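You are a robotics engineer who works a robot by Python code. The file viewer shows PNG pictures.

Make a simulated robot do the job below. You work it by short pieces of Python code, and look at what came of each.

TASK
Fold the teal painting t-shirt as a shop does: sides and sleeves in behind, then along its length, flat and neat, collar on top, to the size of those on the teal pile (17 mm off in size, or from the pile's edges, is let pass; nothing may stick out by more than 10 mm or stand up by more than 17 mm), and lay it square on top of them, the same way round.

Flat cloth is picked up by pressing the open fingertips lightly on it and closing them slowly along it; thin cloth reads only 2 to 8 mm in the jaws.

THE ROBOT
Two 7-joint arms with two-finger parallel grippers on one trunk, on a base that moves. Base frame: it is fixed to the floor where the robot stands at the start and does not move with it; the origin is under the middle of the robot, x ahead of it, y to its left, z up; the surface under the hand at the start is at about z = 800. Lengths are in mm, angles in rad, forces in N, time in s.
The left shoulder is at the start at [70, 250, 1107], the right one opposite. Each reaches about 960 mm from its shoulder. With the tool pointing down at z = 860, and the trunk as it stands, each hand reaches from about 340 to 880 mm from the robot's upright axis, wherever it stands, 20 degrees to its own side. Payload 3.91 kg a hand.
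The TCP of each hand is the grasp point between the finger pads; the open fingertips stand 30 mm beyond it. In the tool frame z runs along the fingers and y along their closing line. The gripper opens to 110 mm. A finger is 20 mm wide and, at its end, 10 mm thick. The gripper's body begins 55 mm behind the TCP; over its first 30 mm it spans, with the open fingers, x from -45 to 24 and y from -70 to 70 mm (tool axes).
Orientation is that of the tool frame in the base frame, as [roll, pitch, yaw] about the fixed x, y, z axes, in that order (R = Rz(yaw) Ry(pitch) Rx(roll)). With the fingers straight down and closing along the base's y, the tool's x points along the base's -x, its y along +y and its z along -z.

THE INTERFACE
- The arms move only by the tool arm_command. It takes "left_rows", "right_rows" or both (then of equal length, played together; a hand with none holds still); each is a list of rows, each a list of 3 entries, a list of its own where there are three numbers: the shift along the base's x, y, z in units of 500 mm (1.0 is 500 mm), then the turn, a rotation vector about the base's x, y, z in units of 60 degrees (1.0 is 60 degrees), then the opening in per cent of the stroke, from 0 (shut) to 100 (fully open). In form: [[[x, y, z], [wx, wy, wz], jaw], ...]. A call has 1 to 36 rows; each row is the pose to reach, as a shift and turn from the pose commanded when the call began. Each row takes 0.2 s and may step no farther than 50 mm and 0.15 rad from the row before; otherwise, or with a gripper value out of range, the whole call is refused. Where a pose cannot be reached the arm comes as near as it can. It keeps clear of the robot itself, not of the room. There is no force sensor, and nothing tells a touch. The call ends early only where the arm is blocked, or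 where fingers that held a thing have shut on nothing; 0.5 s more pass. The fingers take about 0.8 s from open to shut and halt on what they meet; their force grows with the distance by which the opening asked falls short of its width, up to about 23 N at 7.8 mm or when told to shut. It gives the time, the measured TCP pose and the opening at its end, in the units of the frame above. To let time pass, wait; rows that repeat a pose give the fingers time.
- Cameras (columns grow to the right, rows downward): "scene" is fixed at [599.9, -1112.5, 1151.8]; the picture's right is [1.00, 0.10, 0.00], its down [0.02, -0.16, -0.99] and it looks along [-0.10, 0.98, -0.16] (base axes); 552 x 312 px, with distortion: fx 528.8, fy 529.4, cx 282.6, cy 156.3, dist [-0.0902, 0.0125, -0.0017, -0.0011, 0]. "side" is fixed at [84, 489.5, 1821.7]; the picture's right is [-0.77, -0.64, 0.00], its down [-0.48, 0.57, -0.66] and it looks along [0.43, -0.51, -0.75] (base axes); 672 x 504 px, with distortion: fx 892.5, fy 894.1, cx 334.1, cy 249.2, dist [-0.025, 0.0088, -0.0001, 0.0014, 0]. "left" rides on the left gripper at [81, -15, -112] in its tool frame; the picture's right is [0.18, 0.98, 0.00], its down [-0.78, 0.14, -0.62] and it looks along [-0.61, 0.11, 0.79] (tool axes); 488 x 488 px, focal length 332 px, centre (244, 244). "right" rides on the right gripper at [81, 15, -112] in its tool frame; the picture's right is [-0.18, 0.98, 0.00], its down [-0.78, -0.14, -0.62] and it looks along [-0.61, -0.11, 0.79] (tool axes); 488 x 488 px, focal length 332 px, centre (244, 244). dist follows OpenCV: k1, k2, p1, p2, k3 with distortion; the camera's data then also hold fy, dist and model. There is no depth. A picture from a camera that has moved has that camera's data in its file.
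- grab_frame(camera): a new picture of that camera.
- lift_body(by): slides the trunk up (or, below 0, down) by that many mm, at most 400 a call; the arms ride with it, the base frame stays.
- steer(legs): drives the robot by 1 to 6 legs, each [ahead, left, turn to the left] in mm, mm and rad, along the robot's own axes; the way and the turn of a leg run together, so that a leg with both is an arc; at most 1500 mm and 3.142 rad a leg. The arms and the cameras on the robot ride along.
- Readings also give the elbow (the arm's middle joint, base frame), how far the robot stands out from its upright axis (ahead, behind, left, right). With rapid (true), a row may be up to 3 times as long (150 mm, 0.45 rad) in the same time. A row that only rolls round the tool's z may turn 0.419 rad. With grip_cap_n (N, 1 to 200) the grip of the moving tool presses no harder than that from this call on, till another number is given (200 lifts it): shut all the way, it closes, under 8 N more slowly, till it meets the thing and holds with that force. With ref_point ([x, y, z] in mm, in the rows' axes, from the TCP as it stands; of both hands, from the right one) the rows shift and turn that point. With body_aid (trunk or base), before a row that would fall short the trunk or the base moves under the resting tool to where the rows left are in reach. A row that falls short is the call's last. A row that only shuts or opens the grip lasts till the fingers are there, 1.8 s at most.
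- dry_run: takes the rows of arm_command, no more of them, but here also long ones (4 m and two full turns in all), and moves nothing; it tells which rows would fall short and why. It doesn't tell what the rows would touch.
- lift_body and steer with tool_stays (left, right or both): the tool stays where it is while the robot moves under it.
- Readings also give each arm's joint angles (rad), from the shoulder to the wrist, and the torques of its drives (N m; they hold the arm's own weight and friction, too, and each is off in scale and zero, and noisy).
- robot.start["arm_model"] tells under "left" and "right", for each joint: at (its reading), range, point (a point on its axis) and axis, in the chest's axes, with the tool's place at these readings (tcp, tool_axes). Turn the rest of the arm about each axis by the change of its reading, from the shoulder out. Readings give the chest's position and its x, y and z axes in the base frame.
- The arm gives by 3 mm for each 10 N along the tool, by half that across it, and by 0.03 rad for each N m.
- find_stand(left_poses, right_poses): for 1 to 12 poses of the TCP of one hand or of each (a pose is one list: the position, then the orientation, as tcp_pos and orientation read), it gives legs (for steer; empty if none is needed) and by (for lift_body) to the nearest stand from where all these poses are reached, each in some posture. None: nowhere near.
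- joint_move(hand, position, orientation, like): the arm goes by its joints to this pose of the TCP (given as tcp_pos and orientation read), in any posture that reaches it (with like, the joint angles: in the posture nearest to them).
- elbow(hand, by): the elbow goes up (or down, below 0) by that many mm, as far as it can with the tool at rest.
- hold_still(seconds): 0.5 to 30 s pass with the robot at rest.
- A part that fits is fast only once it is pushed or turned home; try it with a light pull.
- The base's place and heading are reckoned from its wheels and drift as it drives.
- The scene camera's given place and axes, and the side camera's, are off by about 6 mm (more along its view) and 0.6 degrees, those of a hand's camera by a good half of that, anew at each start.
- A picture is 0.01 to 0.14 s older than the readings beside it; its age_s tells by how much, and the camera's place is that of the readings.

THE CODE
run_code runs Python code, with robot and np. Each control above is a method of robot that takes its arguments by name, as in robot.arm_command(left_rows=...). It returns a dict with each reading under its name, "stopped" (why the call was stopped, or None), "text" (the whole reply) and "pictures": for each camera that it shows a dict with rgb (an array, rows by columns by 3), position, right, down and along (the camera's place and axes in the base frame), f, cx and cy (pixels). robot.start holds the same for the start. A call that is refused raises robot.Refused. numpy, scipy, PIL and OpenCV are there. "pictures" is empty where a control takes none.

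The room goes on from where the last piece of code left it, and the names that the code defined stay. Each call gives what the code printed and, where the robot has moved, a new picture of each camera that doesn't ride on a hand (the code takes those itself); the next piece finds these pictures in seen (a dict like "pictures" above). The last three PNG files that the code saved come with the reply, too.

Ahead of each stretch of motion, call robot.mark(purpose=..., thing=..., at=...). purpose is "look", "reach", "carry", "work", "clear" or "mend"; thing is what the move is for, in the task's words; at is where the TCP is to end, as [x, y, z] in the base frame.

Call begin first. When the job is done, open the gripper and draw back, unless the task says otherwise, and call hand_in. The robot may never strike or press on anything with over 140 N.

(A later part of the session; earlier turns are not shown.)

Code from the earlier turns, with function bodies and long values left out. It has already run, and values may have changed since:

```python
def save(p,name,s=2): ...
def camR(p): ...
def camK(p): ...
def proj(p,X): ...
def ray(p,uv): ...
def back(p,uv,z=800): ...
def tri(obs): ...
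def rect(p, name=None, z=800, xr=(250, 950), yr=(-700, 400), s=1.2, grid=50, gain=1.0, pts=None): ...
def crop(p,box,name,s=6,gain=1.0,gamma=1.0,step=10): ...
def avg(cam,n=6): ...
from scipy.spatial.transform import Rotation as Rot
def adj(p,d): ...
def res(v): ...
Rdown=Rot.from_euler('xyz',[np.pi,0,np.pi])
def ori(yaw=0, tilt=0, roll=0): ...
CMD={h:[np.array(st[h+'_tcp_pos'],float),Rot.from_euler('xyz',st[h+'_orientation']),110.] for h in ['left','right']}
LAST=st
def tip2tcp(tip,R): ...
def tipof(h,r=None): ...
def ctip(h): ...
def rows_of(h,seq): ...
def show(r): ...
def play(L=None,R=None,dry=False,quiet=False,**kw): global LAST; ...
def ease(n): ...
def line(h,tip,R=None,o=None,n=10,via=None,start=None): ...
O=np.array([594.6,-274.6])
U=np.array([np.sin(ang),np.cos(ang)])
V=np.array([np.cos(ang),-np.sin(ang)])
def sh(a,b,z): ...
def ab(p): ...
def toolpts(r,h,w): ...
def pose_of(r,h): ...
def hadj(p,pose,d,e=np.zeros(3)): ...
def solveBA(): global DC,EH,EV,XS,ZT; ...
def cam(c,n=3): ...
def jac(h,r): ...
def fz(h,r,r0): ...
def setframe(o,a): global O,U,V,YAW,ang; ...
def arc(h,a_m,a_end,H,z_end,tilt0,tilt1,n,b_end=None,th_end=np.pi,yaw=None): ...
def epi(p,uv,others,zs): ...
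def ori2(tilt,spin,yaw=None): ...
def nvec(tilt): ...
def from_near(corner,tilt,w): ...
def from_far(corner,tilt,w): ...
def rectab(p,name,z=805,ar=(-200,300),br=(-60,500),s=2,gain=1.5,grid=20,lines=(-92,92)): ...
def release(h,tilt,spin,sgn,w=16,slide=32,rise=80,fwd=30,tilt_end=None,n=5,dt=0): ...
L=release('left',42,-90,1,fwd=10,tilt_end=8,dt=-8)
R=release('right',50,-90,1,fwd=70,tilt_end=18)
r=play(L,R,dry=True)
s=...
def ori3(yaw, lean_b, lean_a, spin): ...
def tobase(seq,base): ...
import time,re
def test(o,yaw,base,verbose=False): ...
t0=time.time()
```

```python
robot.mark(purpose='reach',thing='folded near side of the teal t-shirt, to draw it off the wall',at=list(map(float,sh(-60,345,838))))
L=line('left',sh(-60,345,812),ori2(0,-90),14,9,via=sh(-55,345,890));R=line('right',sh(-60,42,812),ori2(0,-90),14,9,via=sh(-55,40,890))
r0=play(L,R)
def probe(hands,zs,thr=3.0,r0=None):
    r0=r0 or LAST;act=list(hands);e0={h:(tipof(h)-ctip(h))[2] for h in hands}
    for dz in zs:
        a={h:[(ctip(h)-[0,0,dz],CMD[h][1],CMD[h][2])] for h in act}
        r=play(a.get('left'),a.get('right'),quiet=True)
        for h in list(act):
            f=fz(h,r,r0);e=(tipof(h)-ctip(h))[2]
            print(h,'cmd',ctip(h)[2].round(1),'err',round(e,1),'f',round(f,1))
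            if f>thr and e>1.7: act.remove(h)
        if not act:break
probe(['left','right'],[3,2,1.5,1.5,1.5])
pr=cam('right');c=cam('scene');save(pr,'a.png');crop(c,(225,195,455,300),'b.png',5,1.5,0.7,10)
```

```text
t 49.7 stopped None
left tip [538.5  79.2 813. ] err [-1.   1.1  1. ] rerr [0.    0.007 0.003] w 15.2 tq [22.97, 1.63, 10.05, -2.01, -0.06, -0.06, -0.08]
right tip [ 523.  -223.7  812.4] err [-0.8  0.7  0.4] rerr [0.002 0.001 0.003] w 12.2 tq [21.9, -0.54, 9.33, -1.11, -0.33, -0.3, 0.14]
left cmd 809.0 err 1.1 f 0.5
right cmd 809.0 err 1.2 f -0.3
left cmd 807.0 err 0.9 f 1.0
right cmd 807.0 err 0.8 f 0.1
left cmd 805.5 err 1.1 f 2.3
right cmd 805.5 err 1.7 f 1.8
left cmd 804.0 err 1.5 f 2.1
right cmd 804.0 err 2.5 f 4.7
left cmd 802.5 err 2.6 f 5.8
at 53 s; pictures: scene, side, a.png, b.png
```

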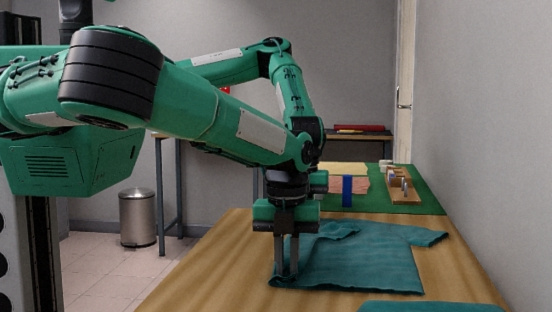

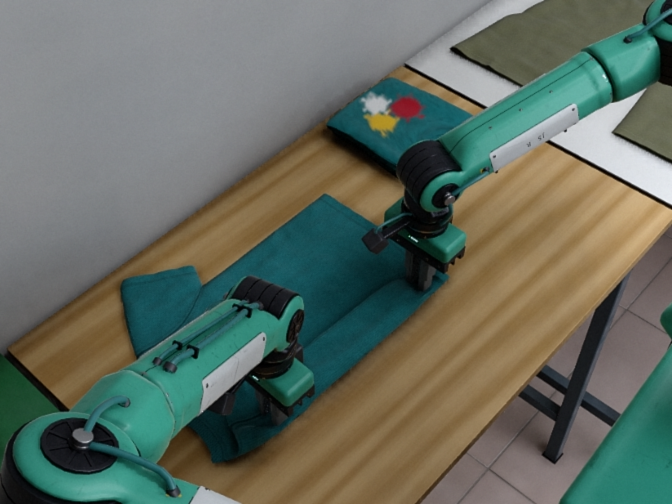

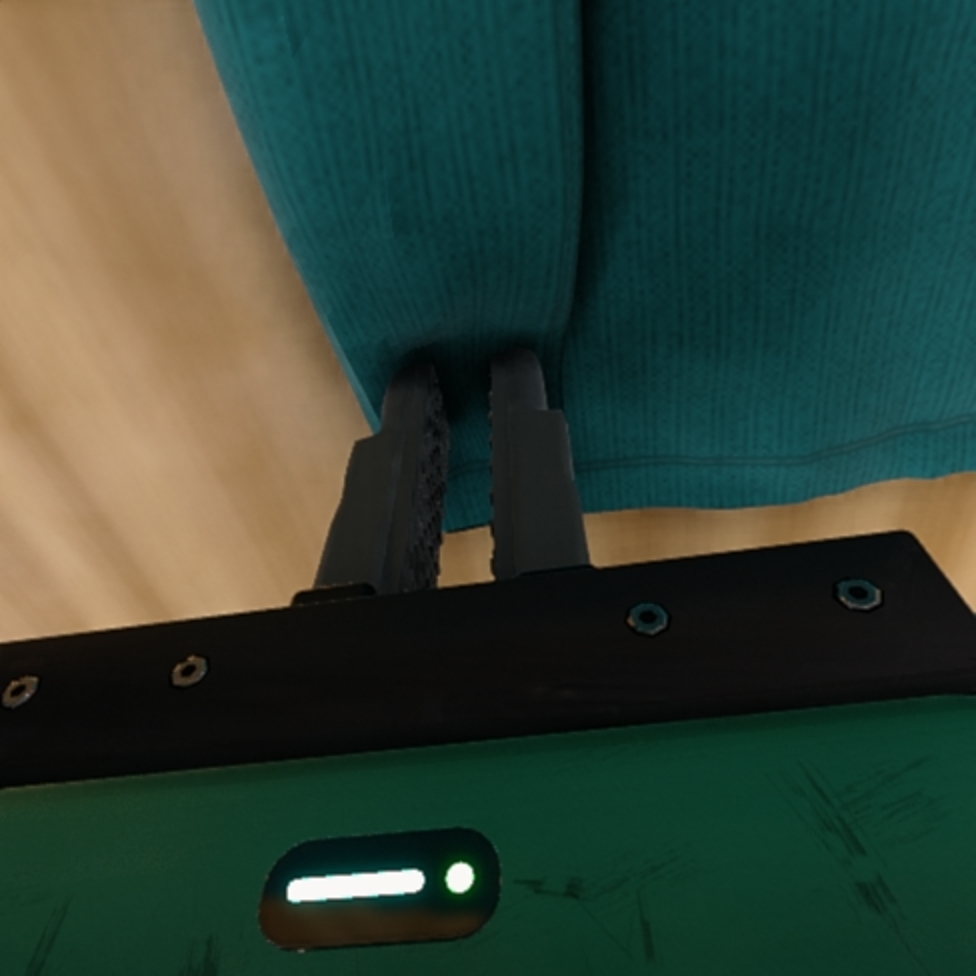

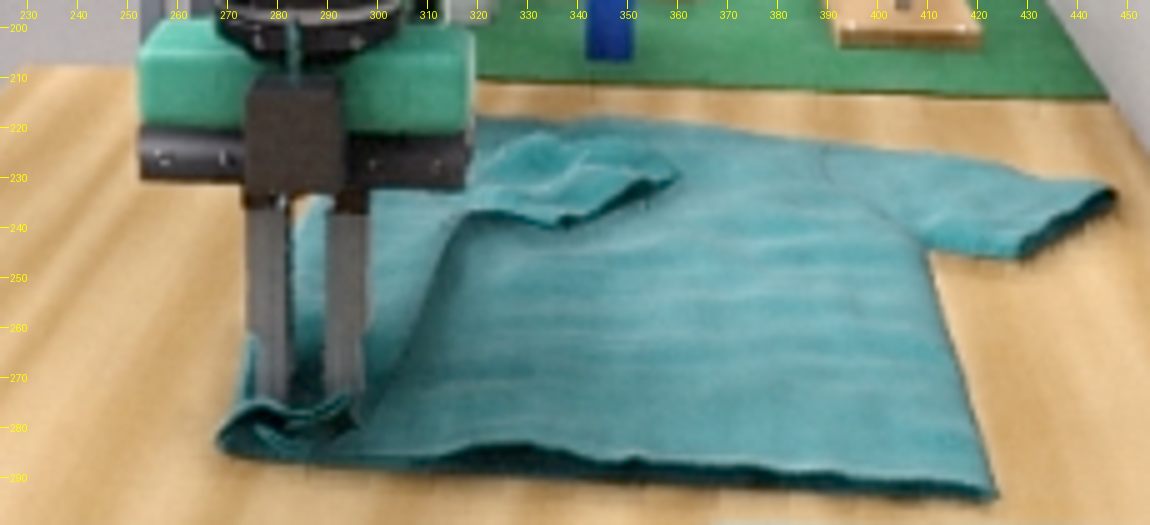

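```python
robot.mark(purpose='work',thing='draw the teal t-shirt away from the wall',at=list(map(float,CMD['left'][0]+[-55,-30,0])))
d=np.array([-12,-4,0.4])
play(line('left',ctip('left')+d,n=3),line('right',ctip('right')+d,n=3))
pr=cam('right');c=cam('scene');s=cam('side');save(pr,'a.png');crop(c,(225,195,455,300),'b.png',5,1.5,0.7,10);rectab(s,'c.png',ar=(-140,290),s=2.2)
```

```text
t 53.9 stopped None
left tip [527.3  75.7 804.8] err [-0.3  1.5  1.9] rerr [ 0.002 -0.002  0.003] w 12.2 tq [20.63, -0.24, 8.34, -0.55, 0.04, -0.02, -0.15]
right tip [ 511.4 -227.5  806.8] err [-0.4  0.9  2.4] rerr [ 0.002 -0.002  0.005] w 12.6 tq [19.68, 0.38, 7.24, -0.05, -0.14, 0.1, 0.17]
at 54 s; pictures: scene, side, a.png, b.png, c.png
```

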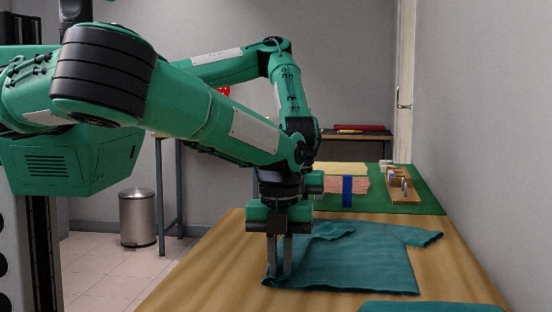

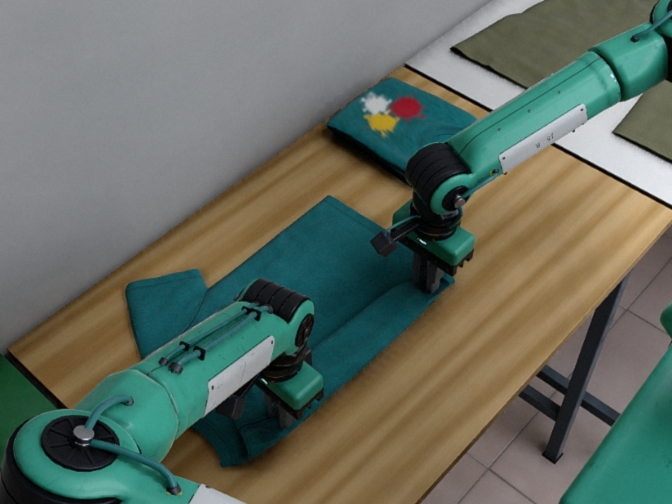

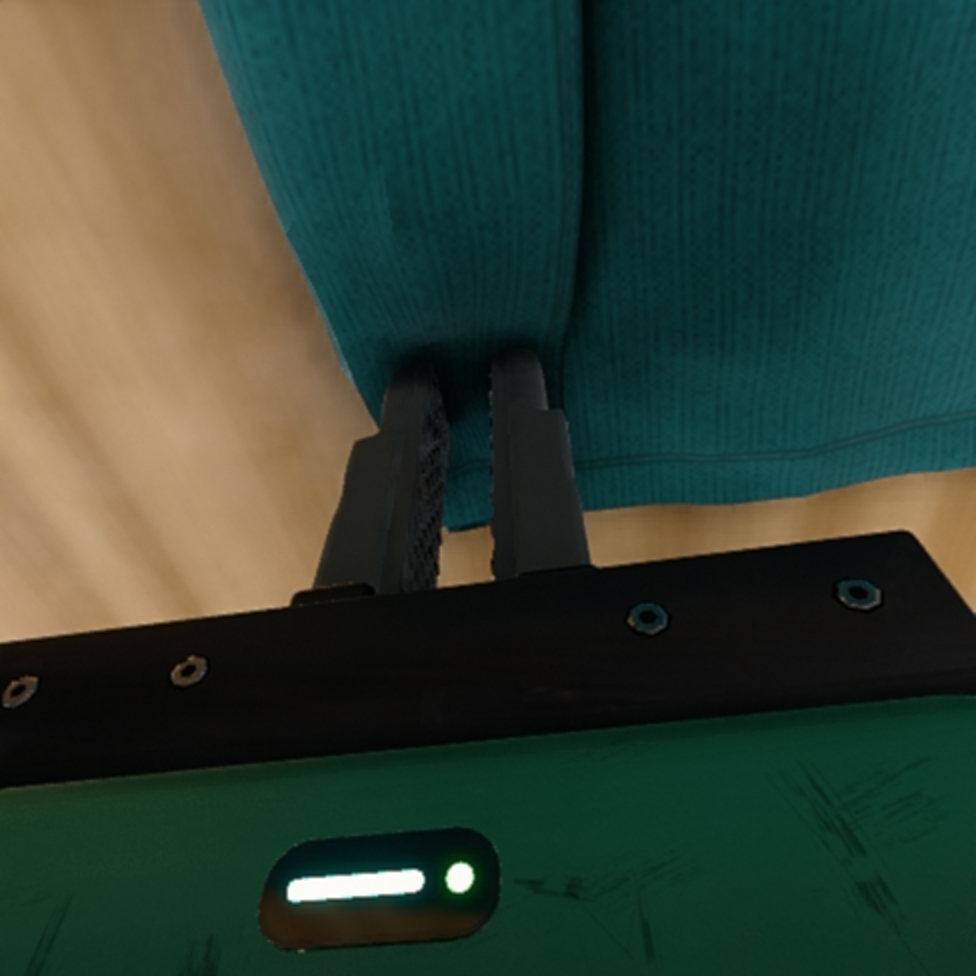

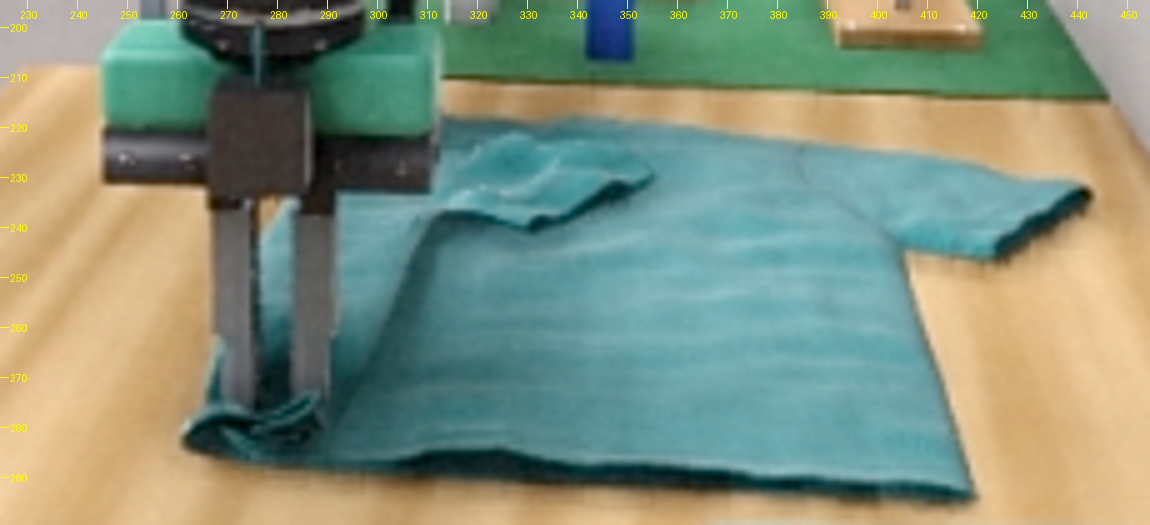

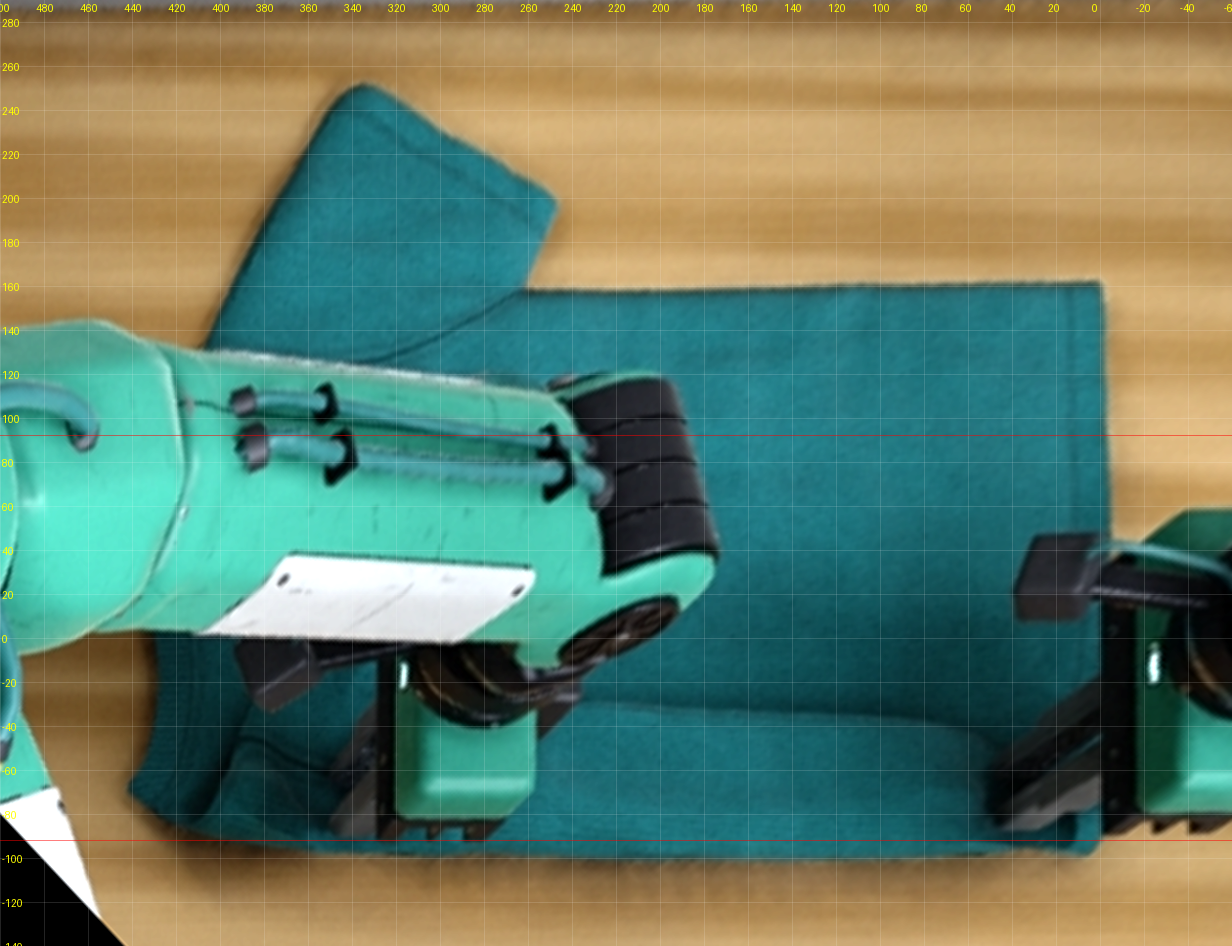

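```python
d=np.array([-42,-12,0.2])
play(line('left',ctip('left')+d,n=7),line('right',ctip('right')+d,n=7),quiet=True)
robot.mark(purpose='reach',thing='far sleeve and hem corner of the teal t-shirt',at=[795,25,900])
L=line('left',[790,30,880],ori2(0,-90),34,13,via=[485,60,930]);R=line('right',[690,-280,880],ori2(0,-90),34,13,via=[470,-240,930])
L=[(ctip('left')+[0,0,12],ori2(0,-90),14)]+L;R=[(ctip('right')+[0,0,12],ori2(0,-90),14)]+R
r=play(L,R,dry=True)
if 'every row is in reach' in r['text']:
    play(L,R)
    pl=cam('left');pr=cam('right');s=cam('side');c=cam('scene');save(pl,'a.png');save(pr,'b.png');rectab(s,'c.png',z=802,ar=(-180,250),s=2.2)
```

```text
every row is in reach
t 59.7 stopped None
left tip [789.1  29.7 880.7] err [-0.9 -0.3  0.7] rerr [-0.002  0.004 -0.001] w 33.3 tq [30.01, 2.31, 5.73, -2.8, -0.16, -0.1, -0.17]
right tip [ 689.6 -280.1  880.5] err [-0.4 -0.1  0.5] rerr [-0.002  0.004  0.001] w 34.4 tq [28.78, 0.22, 10.01, -2.83, -0.32, -0.28, 0.18]
at 60 s; pictures: scene, side, a.png, b.png, c.png
```

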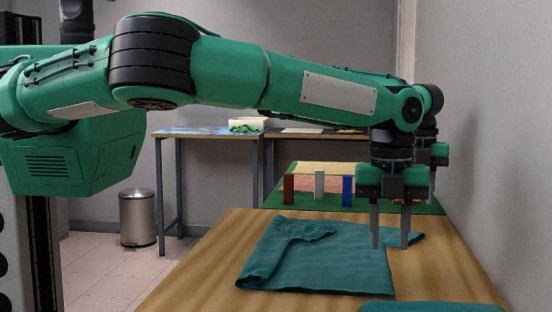

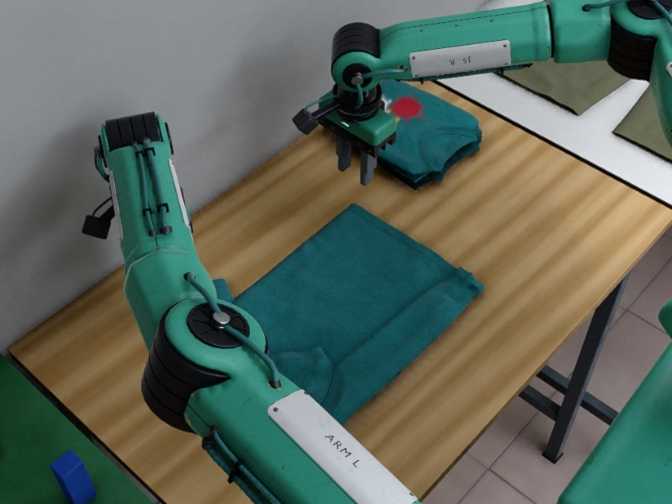

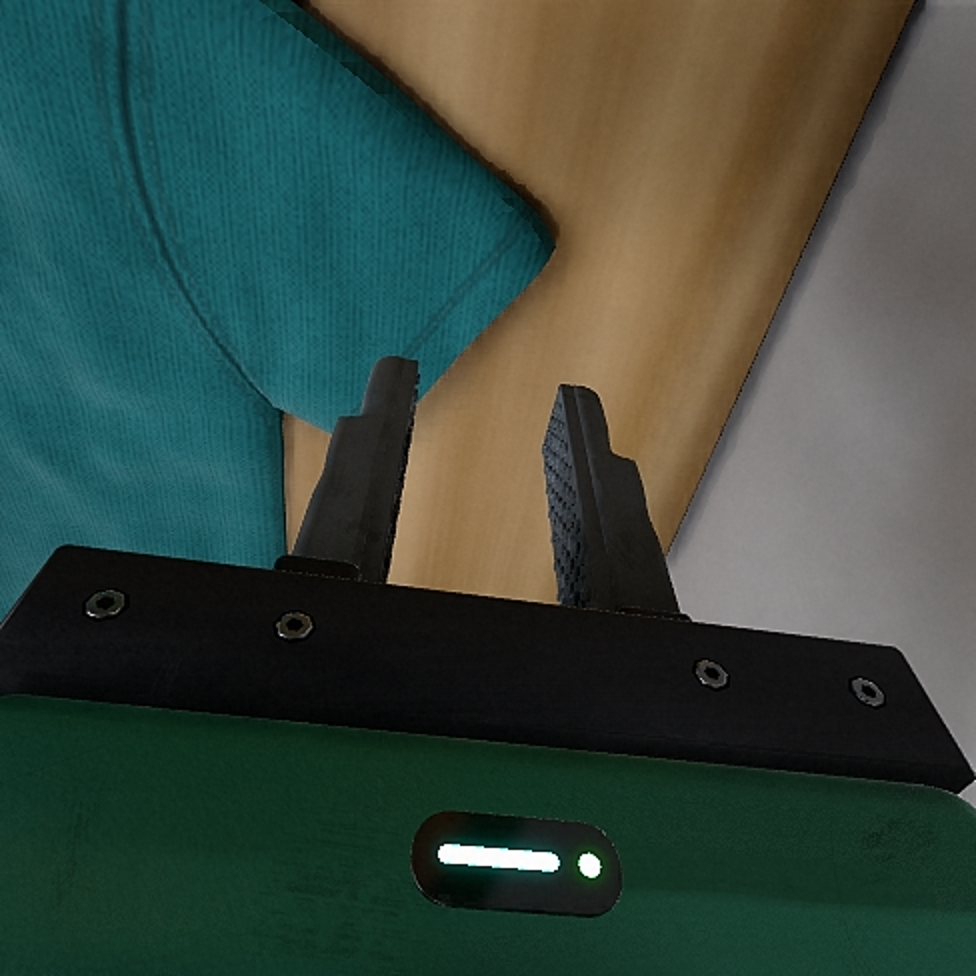

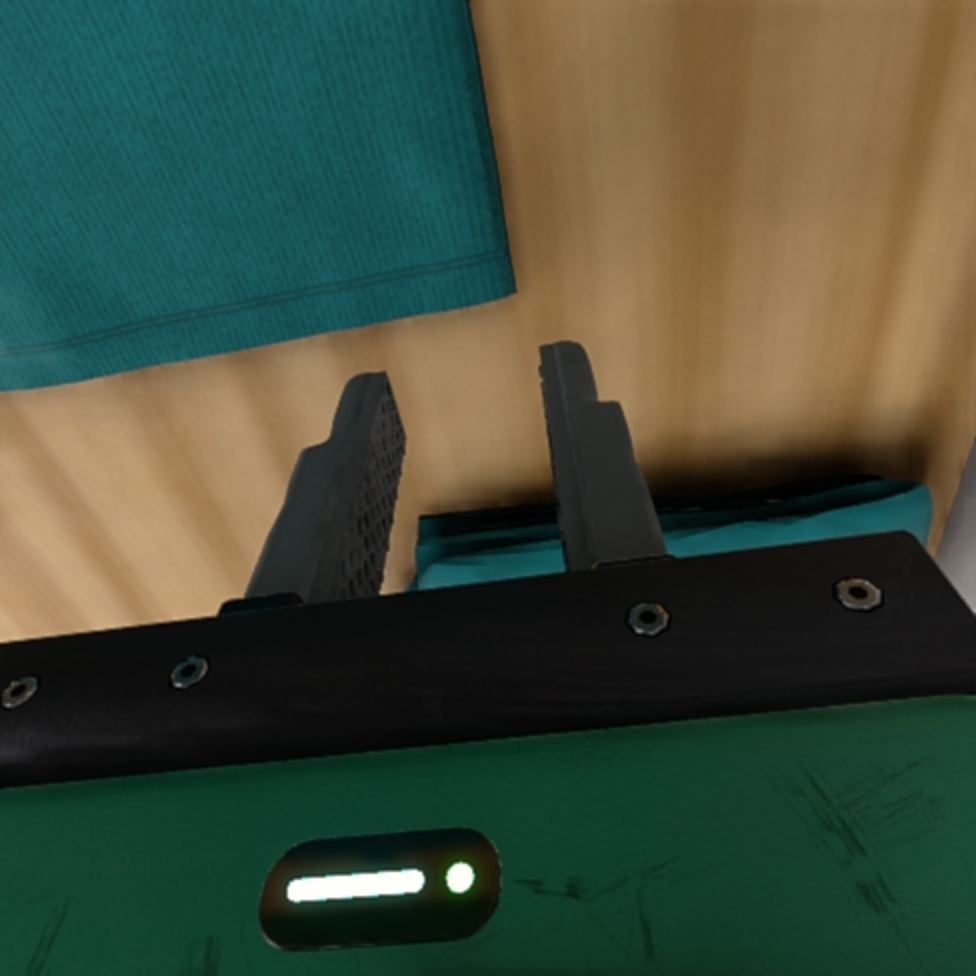

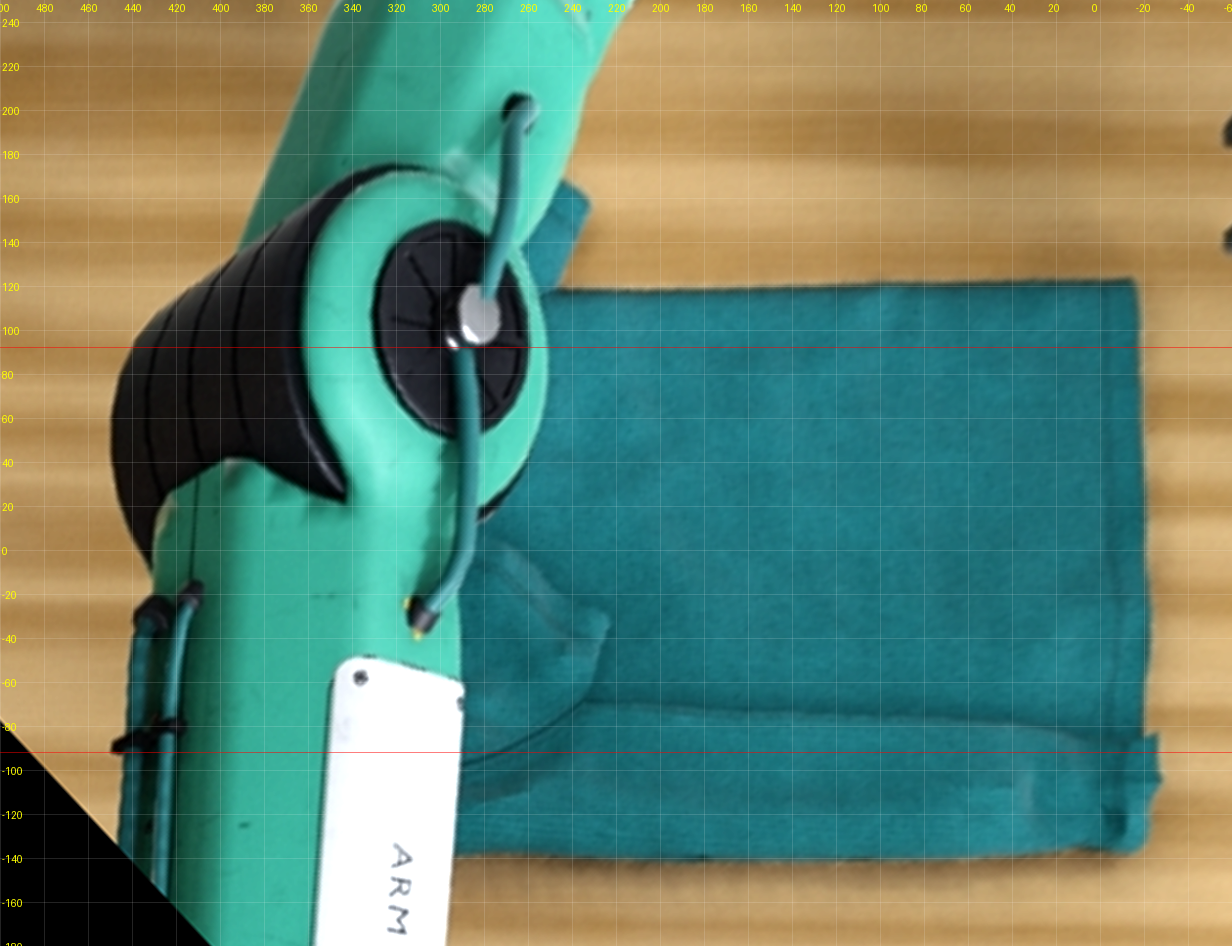

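```python
setframe(O-48*V-18*U,0.051)
rectab(pl,'a.png',z=802,ar=(120,320),br=(220,440),s=4,gain=1.8,grid=10,lines=())
rectab(pr,'b.png',z=801,ar=(60,220),br=(-40,120),s=4,gain=1.6,grid=10,lines=())
print(O,ab(back(pl,(277.5,119),802)),ab(back(pr,(258,146),801)))
rectab(pr,'c.png',z=815,ar=(40,380),br=(-200,-40),s=3,gain=2,grid=20,lines=())
```

```text
[ 532.62930315 -284.9807942 ] [260.25035419 348.59957015] [168.82311584   5.15003676]
at 60 s; pictures: a.png, b.png, c.png
```

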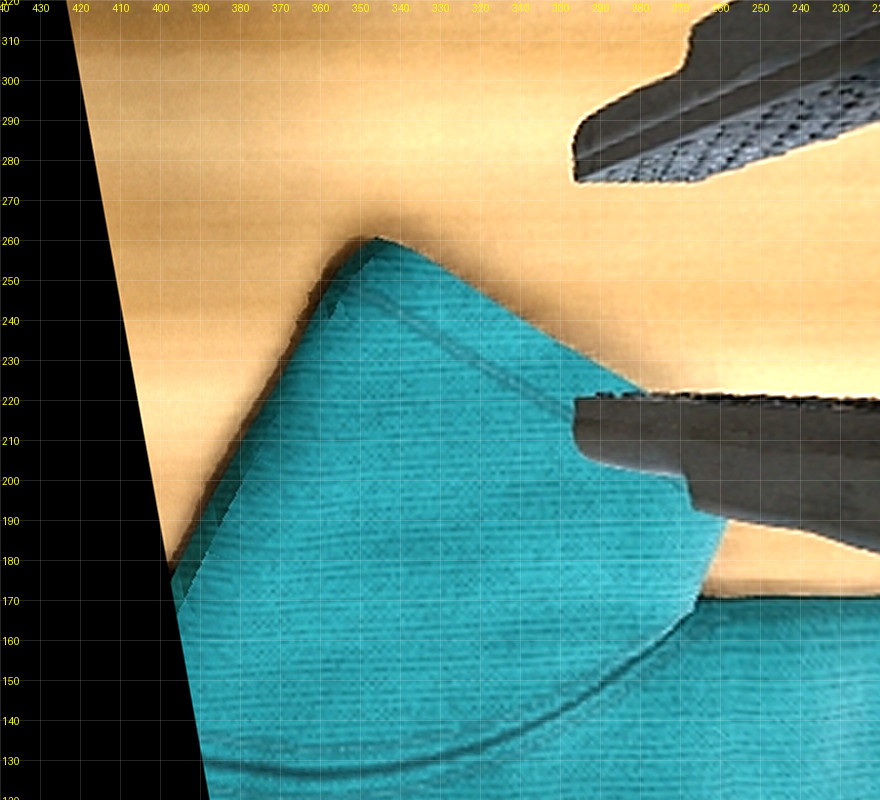

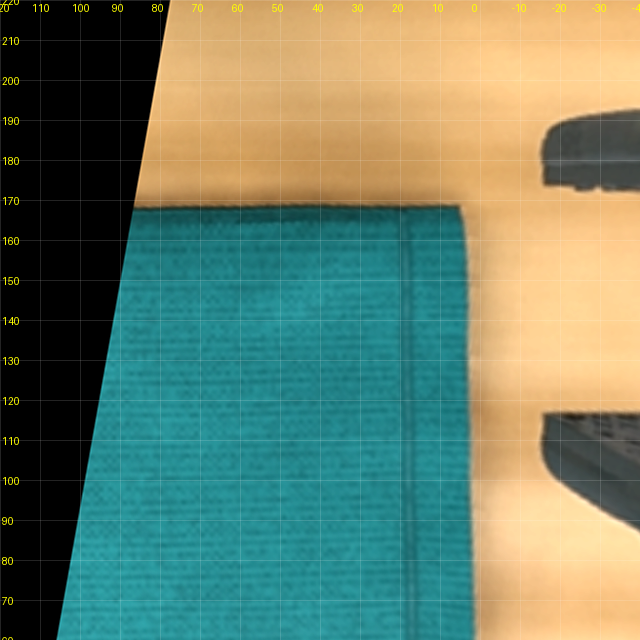

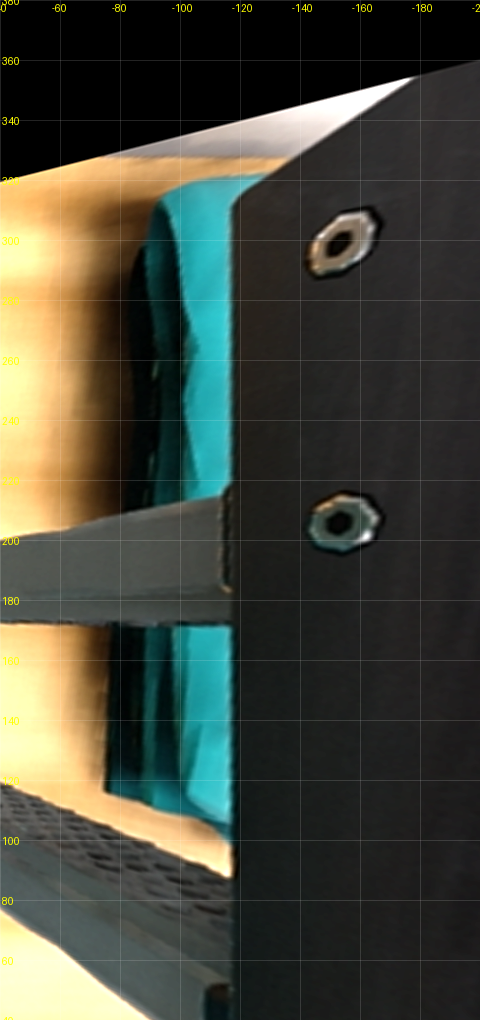

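```python
robot.mark(purpose='reach',thing='far sleeve and hem corner of the teal t-shirt',at=list(map(float,sh(237,343,832))))
L=line('left',sh(237.3,343,806),ori2(0,-90),28,6,via=sh(237,343,840));R=line('right',sh(150,16,806),ori2(0,-90),27,6,via=sh(150,16,840))
play(L,R)
probe(['left','right'],[3,1.5,1.5,1.5,1.5])
pl=cam('left');pr=cam('right');crop(pl,(150,100,350,280),'a.png',4,1.8,0.8,20);crop(pr,(130,100,330,280),'b.png',4,1.8,0.8,20)
```

```text
t 62.3 stopped None
left tip [786.1  46.6 807.3] err [-1.   1.1  1.3] rerr [0.    0.006 0.   ] w 27.4 tq [29.93, 1.01, 6.68, -2.84, -0.18, 0.03, -0.12]
right tip [ 682.3 -276.1  806.3] err [-1.   0.5  0.3] rerr [ 0.002 -0.002 -0.002] w 27.4 tq [28.14, 0.58, 9.78, -2.55, -0.32, -0.25, 0.19]
left cmd 803.0 err 1.1 f 0.1
right cmd 803.0 err 1.0 f 0.7
left cmd 801.5 err 1.8 f 1.2
right cmd 801.5 err 1.2 f 2.5
left cmd 800.0 err 3.0 f 3.2
right cmd 800.0 err 2.5 f 5.2
at 64 s; pictures: scene, side, a.png, b.png
```

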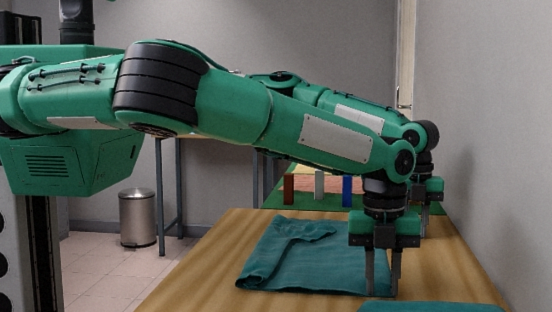

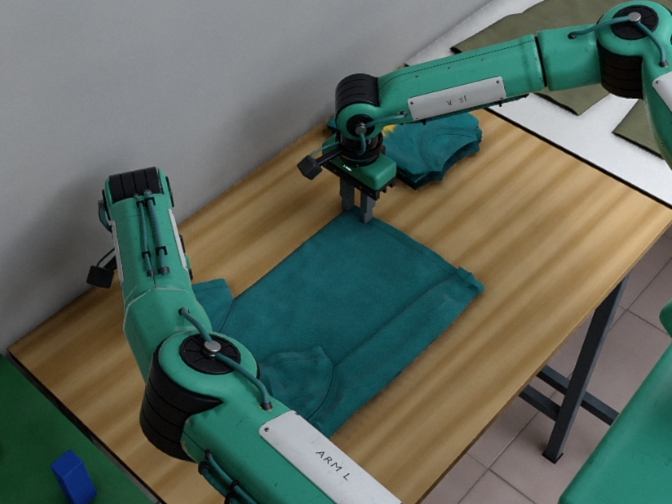

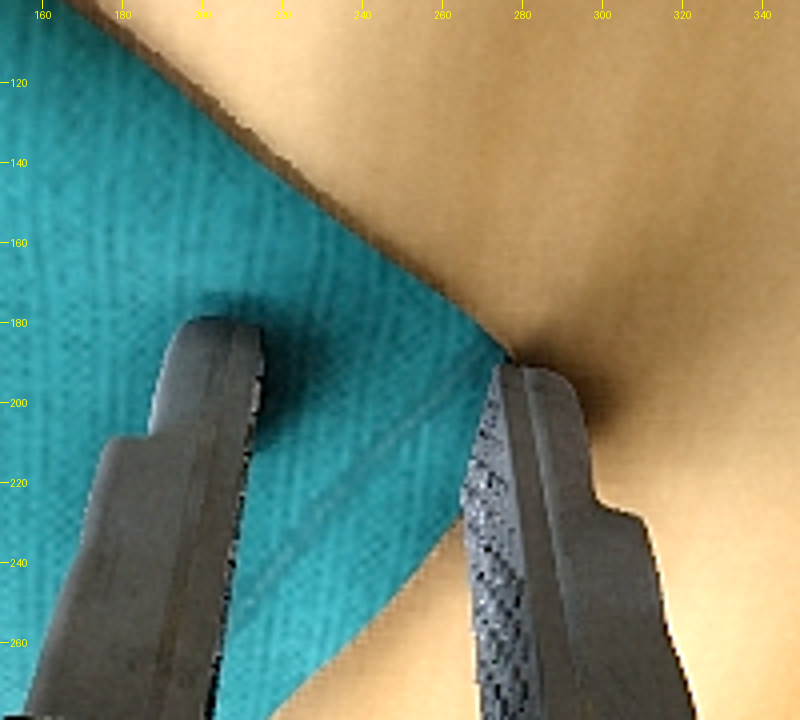

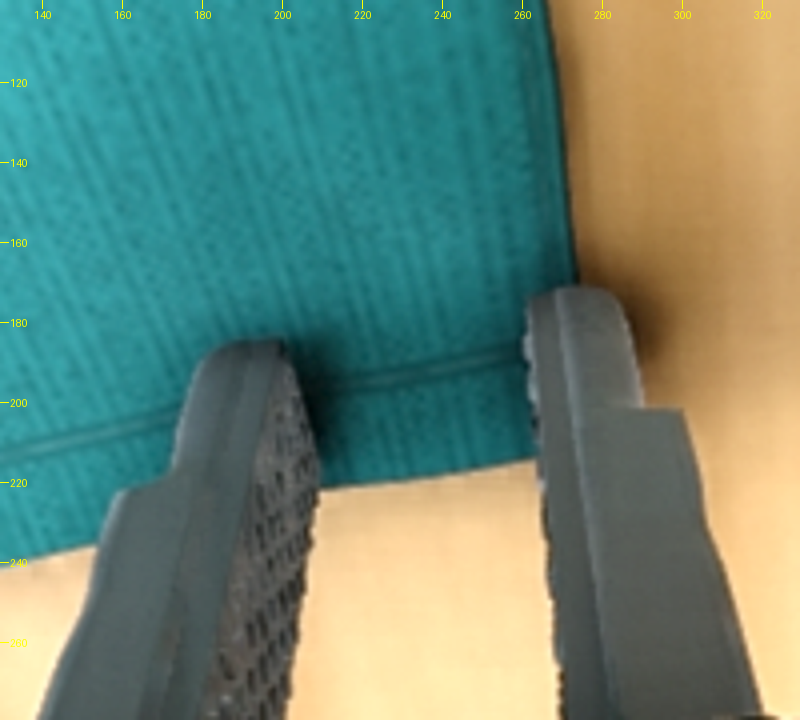

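```python
robot.mark(purpose='work',thing='pinch the far side of the teal t-shirt',at=list(map(float,sh(226,343,830))))
V3=np.r_[V,0];U3=np.r_[U,0]
ops=[24,20,16,12,6,0]
pL=ctip('left');pR=ctip('right')
L=[(pL-V3*(27.5-max(o,5))/2,ori2(0,-90),o) for o in ops];R=[(pR-V3*(27.5-max(o,5))/2,ori2(0,-90),o) for o in ops]
play(L,R)
pl=cam('left');pr=cam('right');c=cam('scene');crop(pl,(120,70,350,280),'a.png',4,1.8,0.8,20);crop(pr,(110,70,330,280),'b.png',4,1.8,0.8,20);crop(c,(225,195,455,305),'c.png',5,1.5,0.7,10)
```

```text
t 65.6 stopped None
left tip [775.1  47.8 802.6] err [-0.8  1.7  2.6] rerr [0.002 0.    0.004] w 1.9 tq [27.18, 1.32, 5.65, -3.29, -0.07, -0.15, -0.16]
right tip [ 671.5 -275.9  802.5] err [-0.5  0.1  2.5] rerr [-0.004 -0.003 -0.005] w 0.0 tq [24.9, 0.0, 7.8, -1.87, -0.21, -0.13, 0.21]
at 66 s; pictures: scene, side, a.png, b.png, c.png
```

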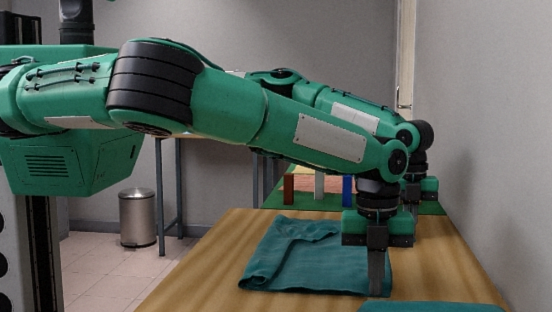

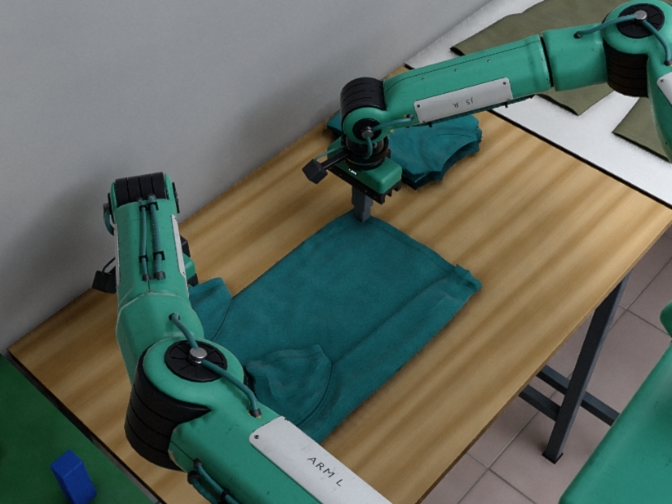

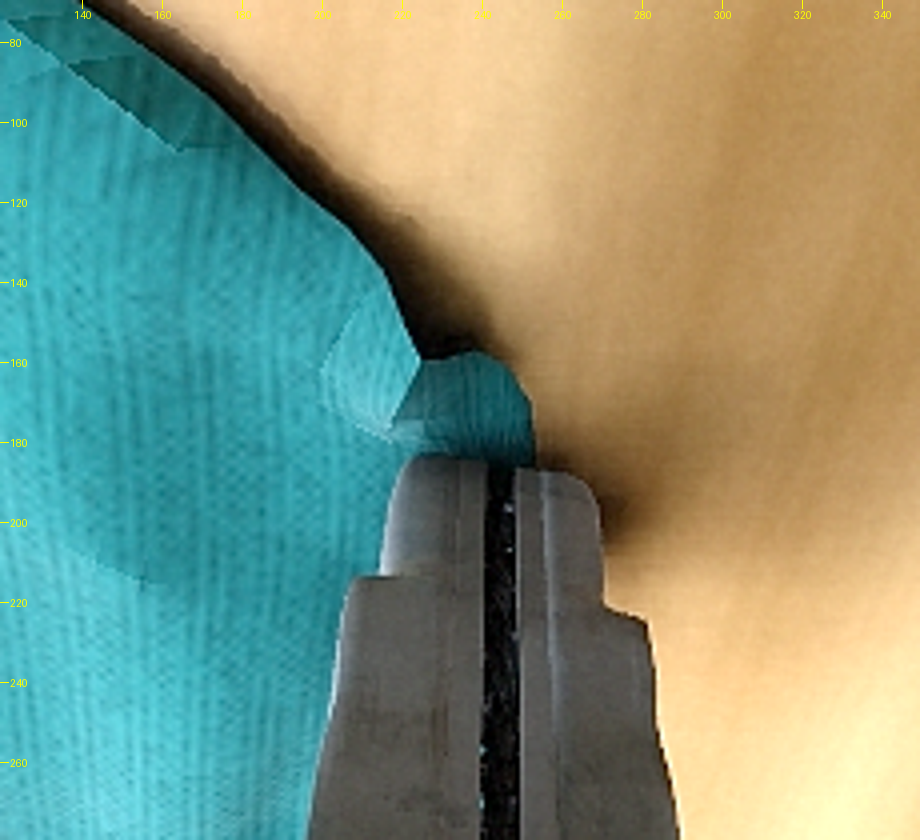

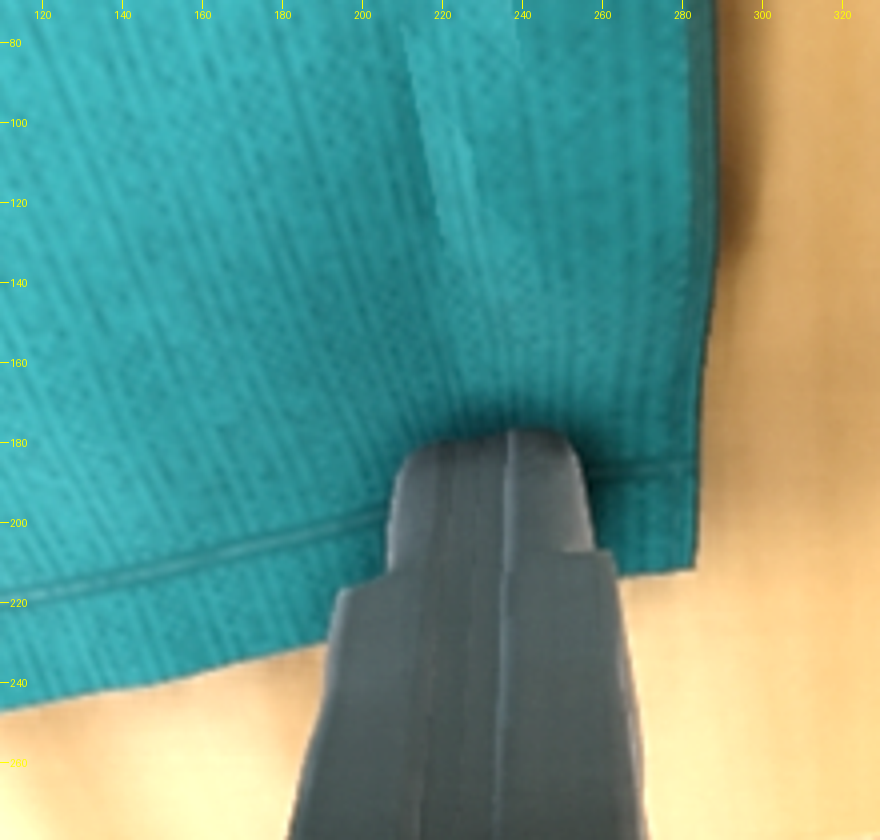

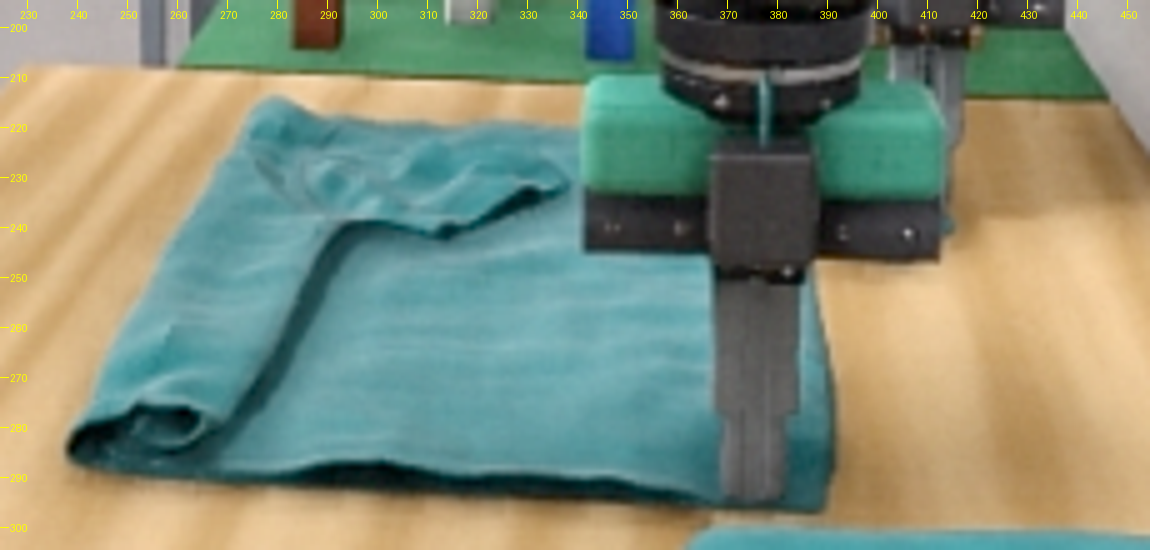

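```python
pl=cam('left');pr=cam('right');s=cam('side');c=cam('scene')
show(LAST)
print({h:(ab(ctip(h)).round(1),ctip(h)[2],CMD[h][2]) for h in CMD})
print('corner',ab(back(pr,(283,211),801.5)),ab(back(pr,(288,100),801.5)))
rectab(pr,'a.png',z=801.5,ar=(60,220),br=(-40,140),s=4,gain=1.6,grid=10,lines=())
save(pl,'b.png');rectab(s,'c.png',z=803,ar=(-130,290),s=2.2)
```

```text
t 65.6 stopped None
left tip [775.1  47.8 802.6] err [-0.8  1.7  2.6] rerr [0.002 0.    0.004] w 1.9 tq [27.18, 1.32, 5.65, -3.29, -0.07, -0.15, -0.16]
right tip [ 671.5 -275.9  802.5] err [-0.5  0.1  2.5] rerr [-0.004 -0.003 -0.005] w 0.0 tq [24.9, 0.0, 7.8, -1.87, -0.21, -0.13, 0.21]
{'left': (array([226., 343.]), np.float64(800.0), 0), 'right': (array([138.8,  16. ]), np.float64(800.0), 0)}
corner [160.00706649   4.3342505 ] [167.67576121  56.3240269 ]
at 66 s; pictures: a.png, b.png, c.png
```

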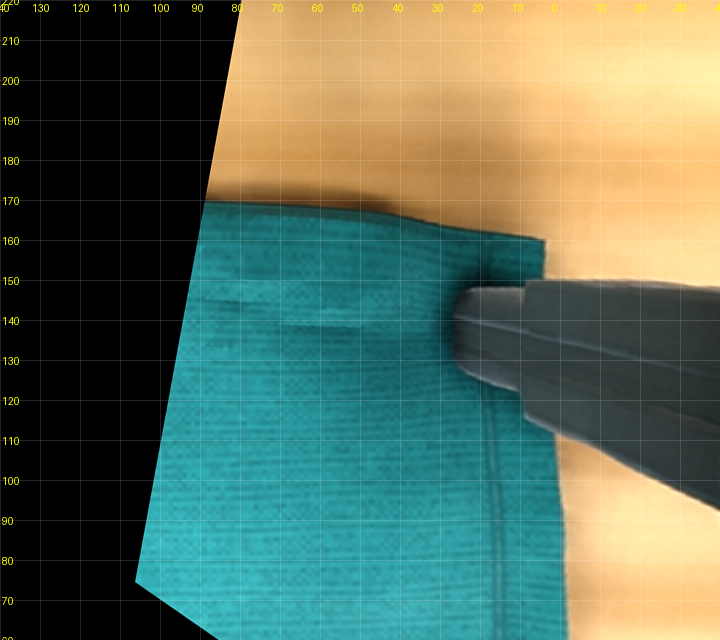

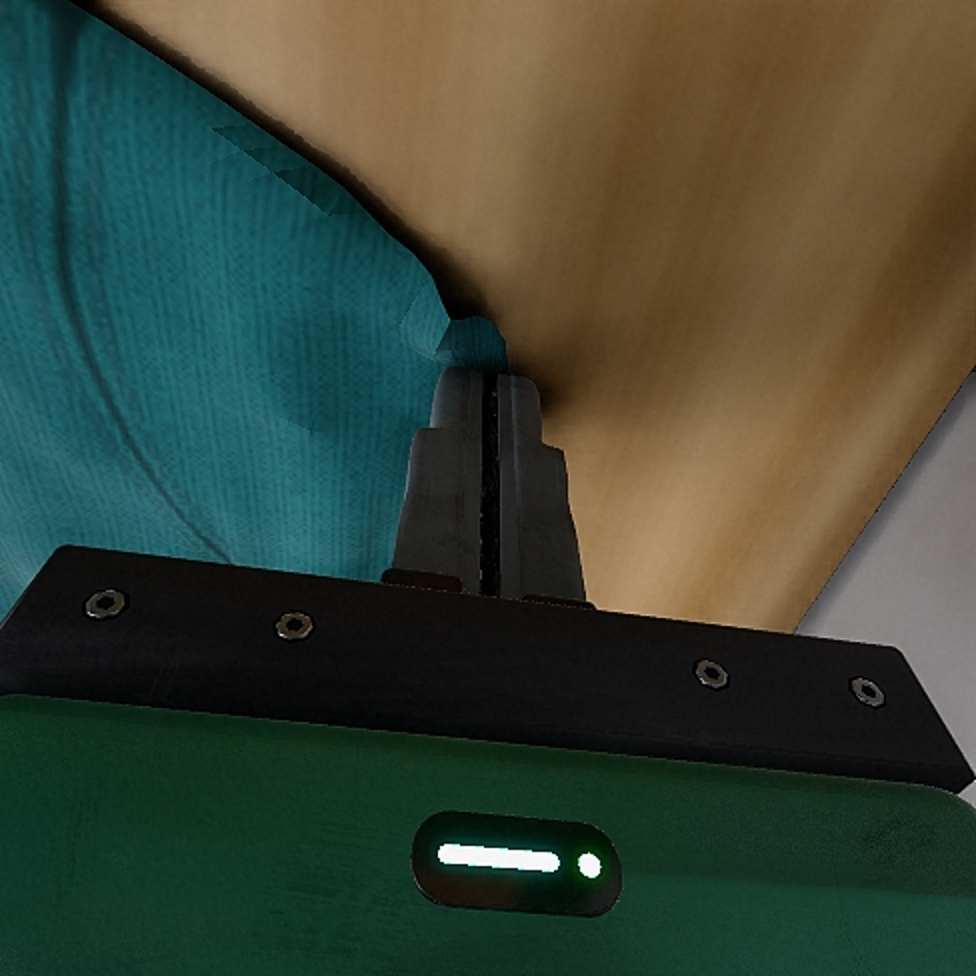

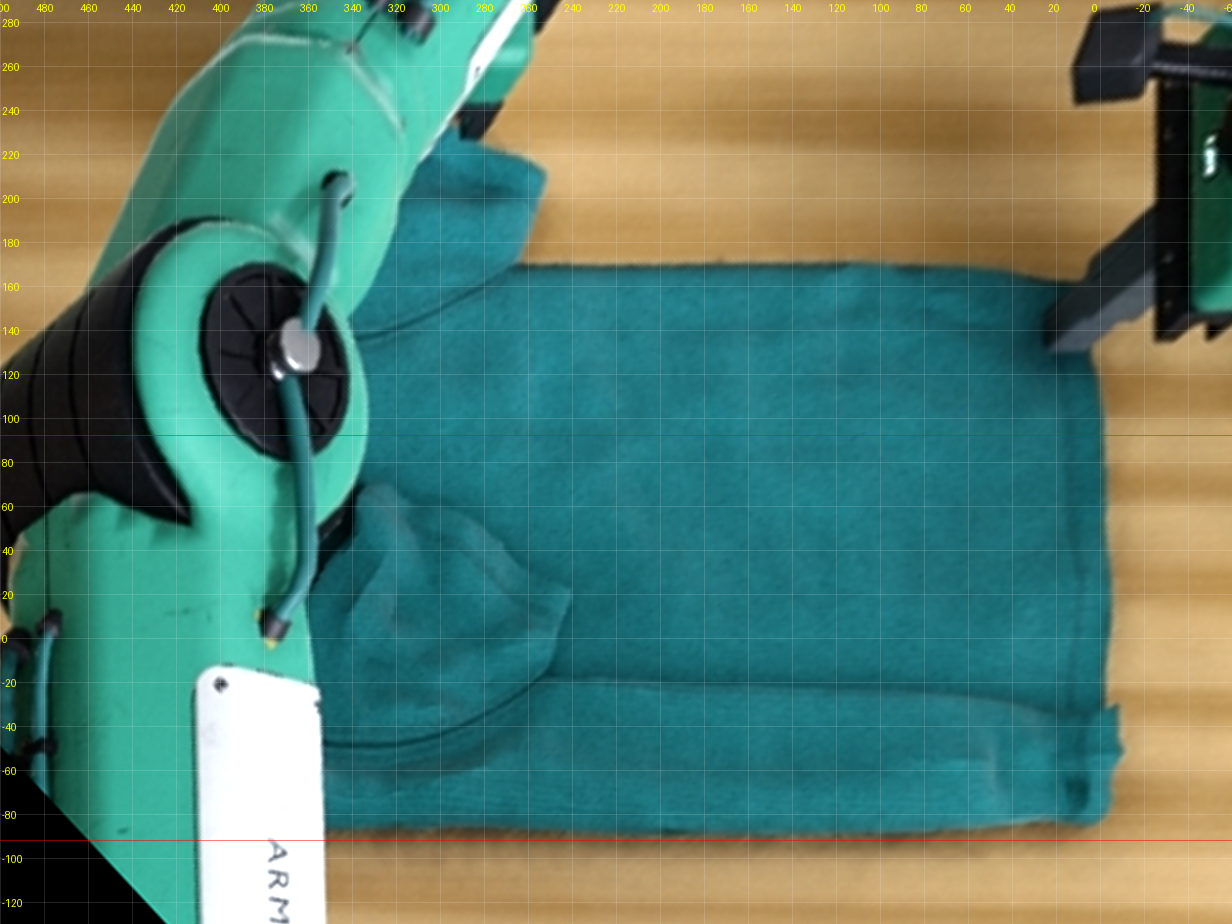

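```python
robot.mark(purpose='work',thing='lift the far sleeve and side of the teal t-shirt',at=list(map(float,sh(85,343,955))))
L=line('left',sh(88,343,922),ori2(-12,-90),0,12,via=sh(200,343,915))
R=[(ctip('right')+[0,0,8],ori2(0,-90),0)]+line('right',sh(135,10,905),ori2(0,-90),50,11,start=(ctip('right')+[0,0,8],ori2(0,-90),0))
r=play(L,R,dry=True)
if 'every row is in reach' in r['text']:
    play(L,R)
    pl=cam('left');pr=cam('right');s=cam('side');c=cam('scene');save(pl,'a.png');save(pr,'b.png');crop(c,(225,165,455,305),'c.png',5,1.5,0.7,10)
```

```text
every row is in reach
t 69.2 stopped None
left tip [636.9  53.2 923.2] err [-1.1  0.1  1.2] rerr [-0.005  0.007  0.004] w 1.9 tq [24.53, 1.28, 9.85, -3.27, -0.29, 0.12, -0.2]
right tip [ 666.  -281.7  905.3] err [-2.   0.2  0.3] rerr [ 0.     0.004 -0.003] w 50.0 tq [27.47, -0.55, 10.18, -3.23, -0.3, -0.26, 0.16]
at 70 s; pictures: scene, side, a.png, b.png, c.png
```

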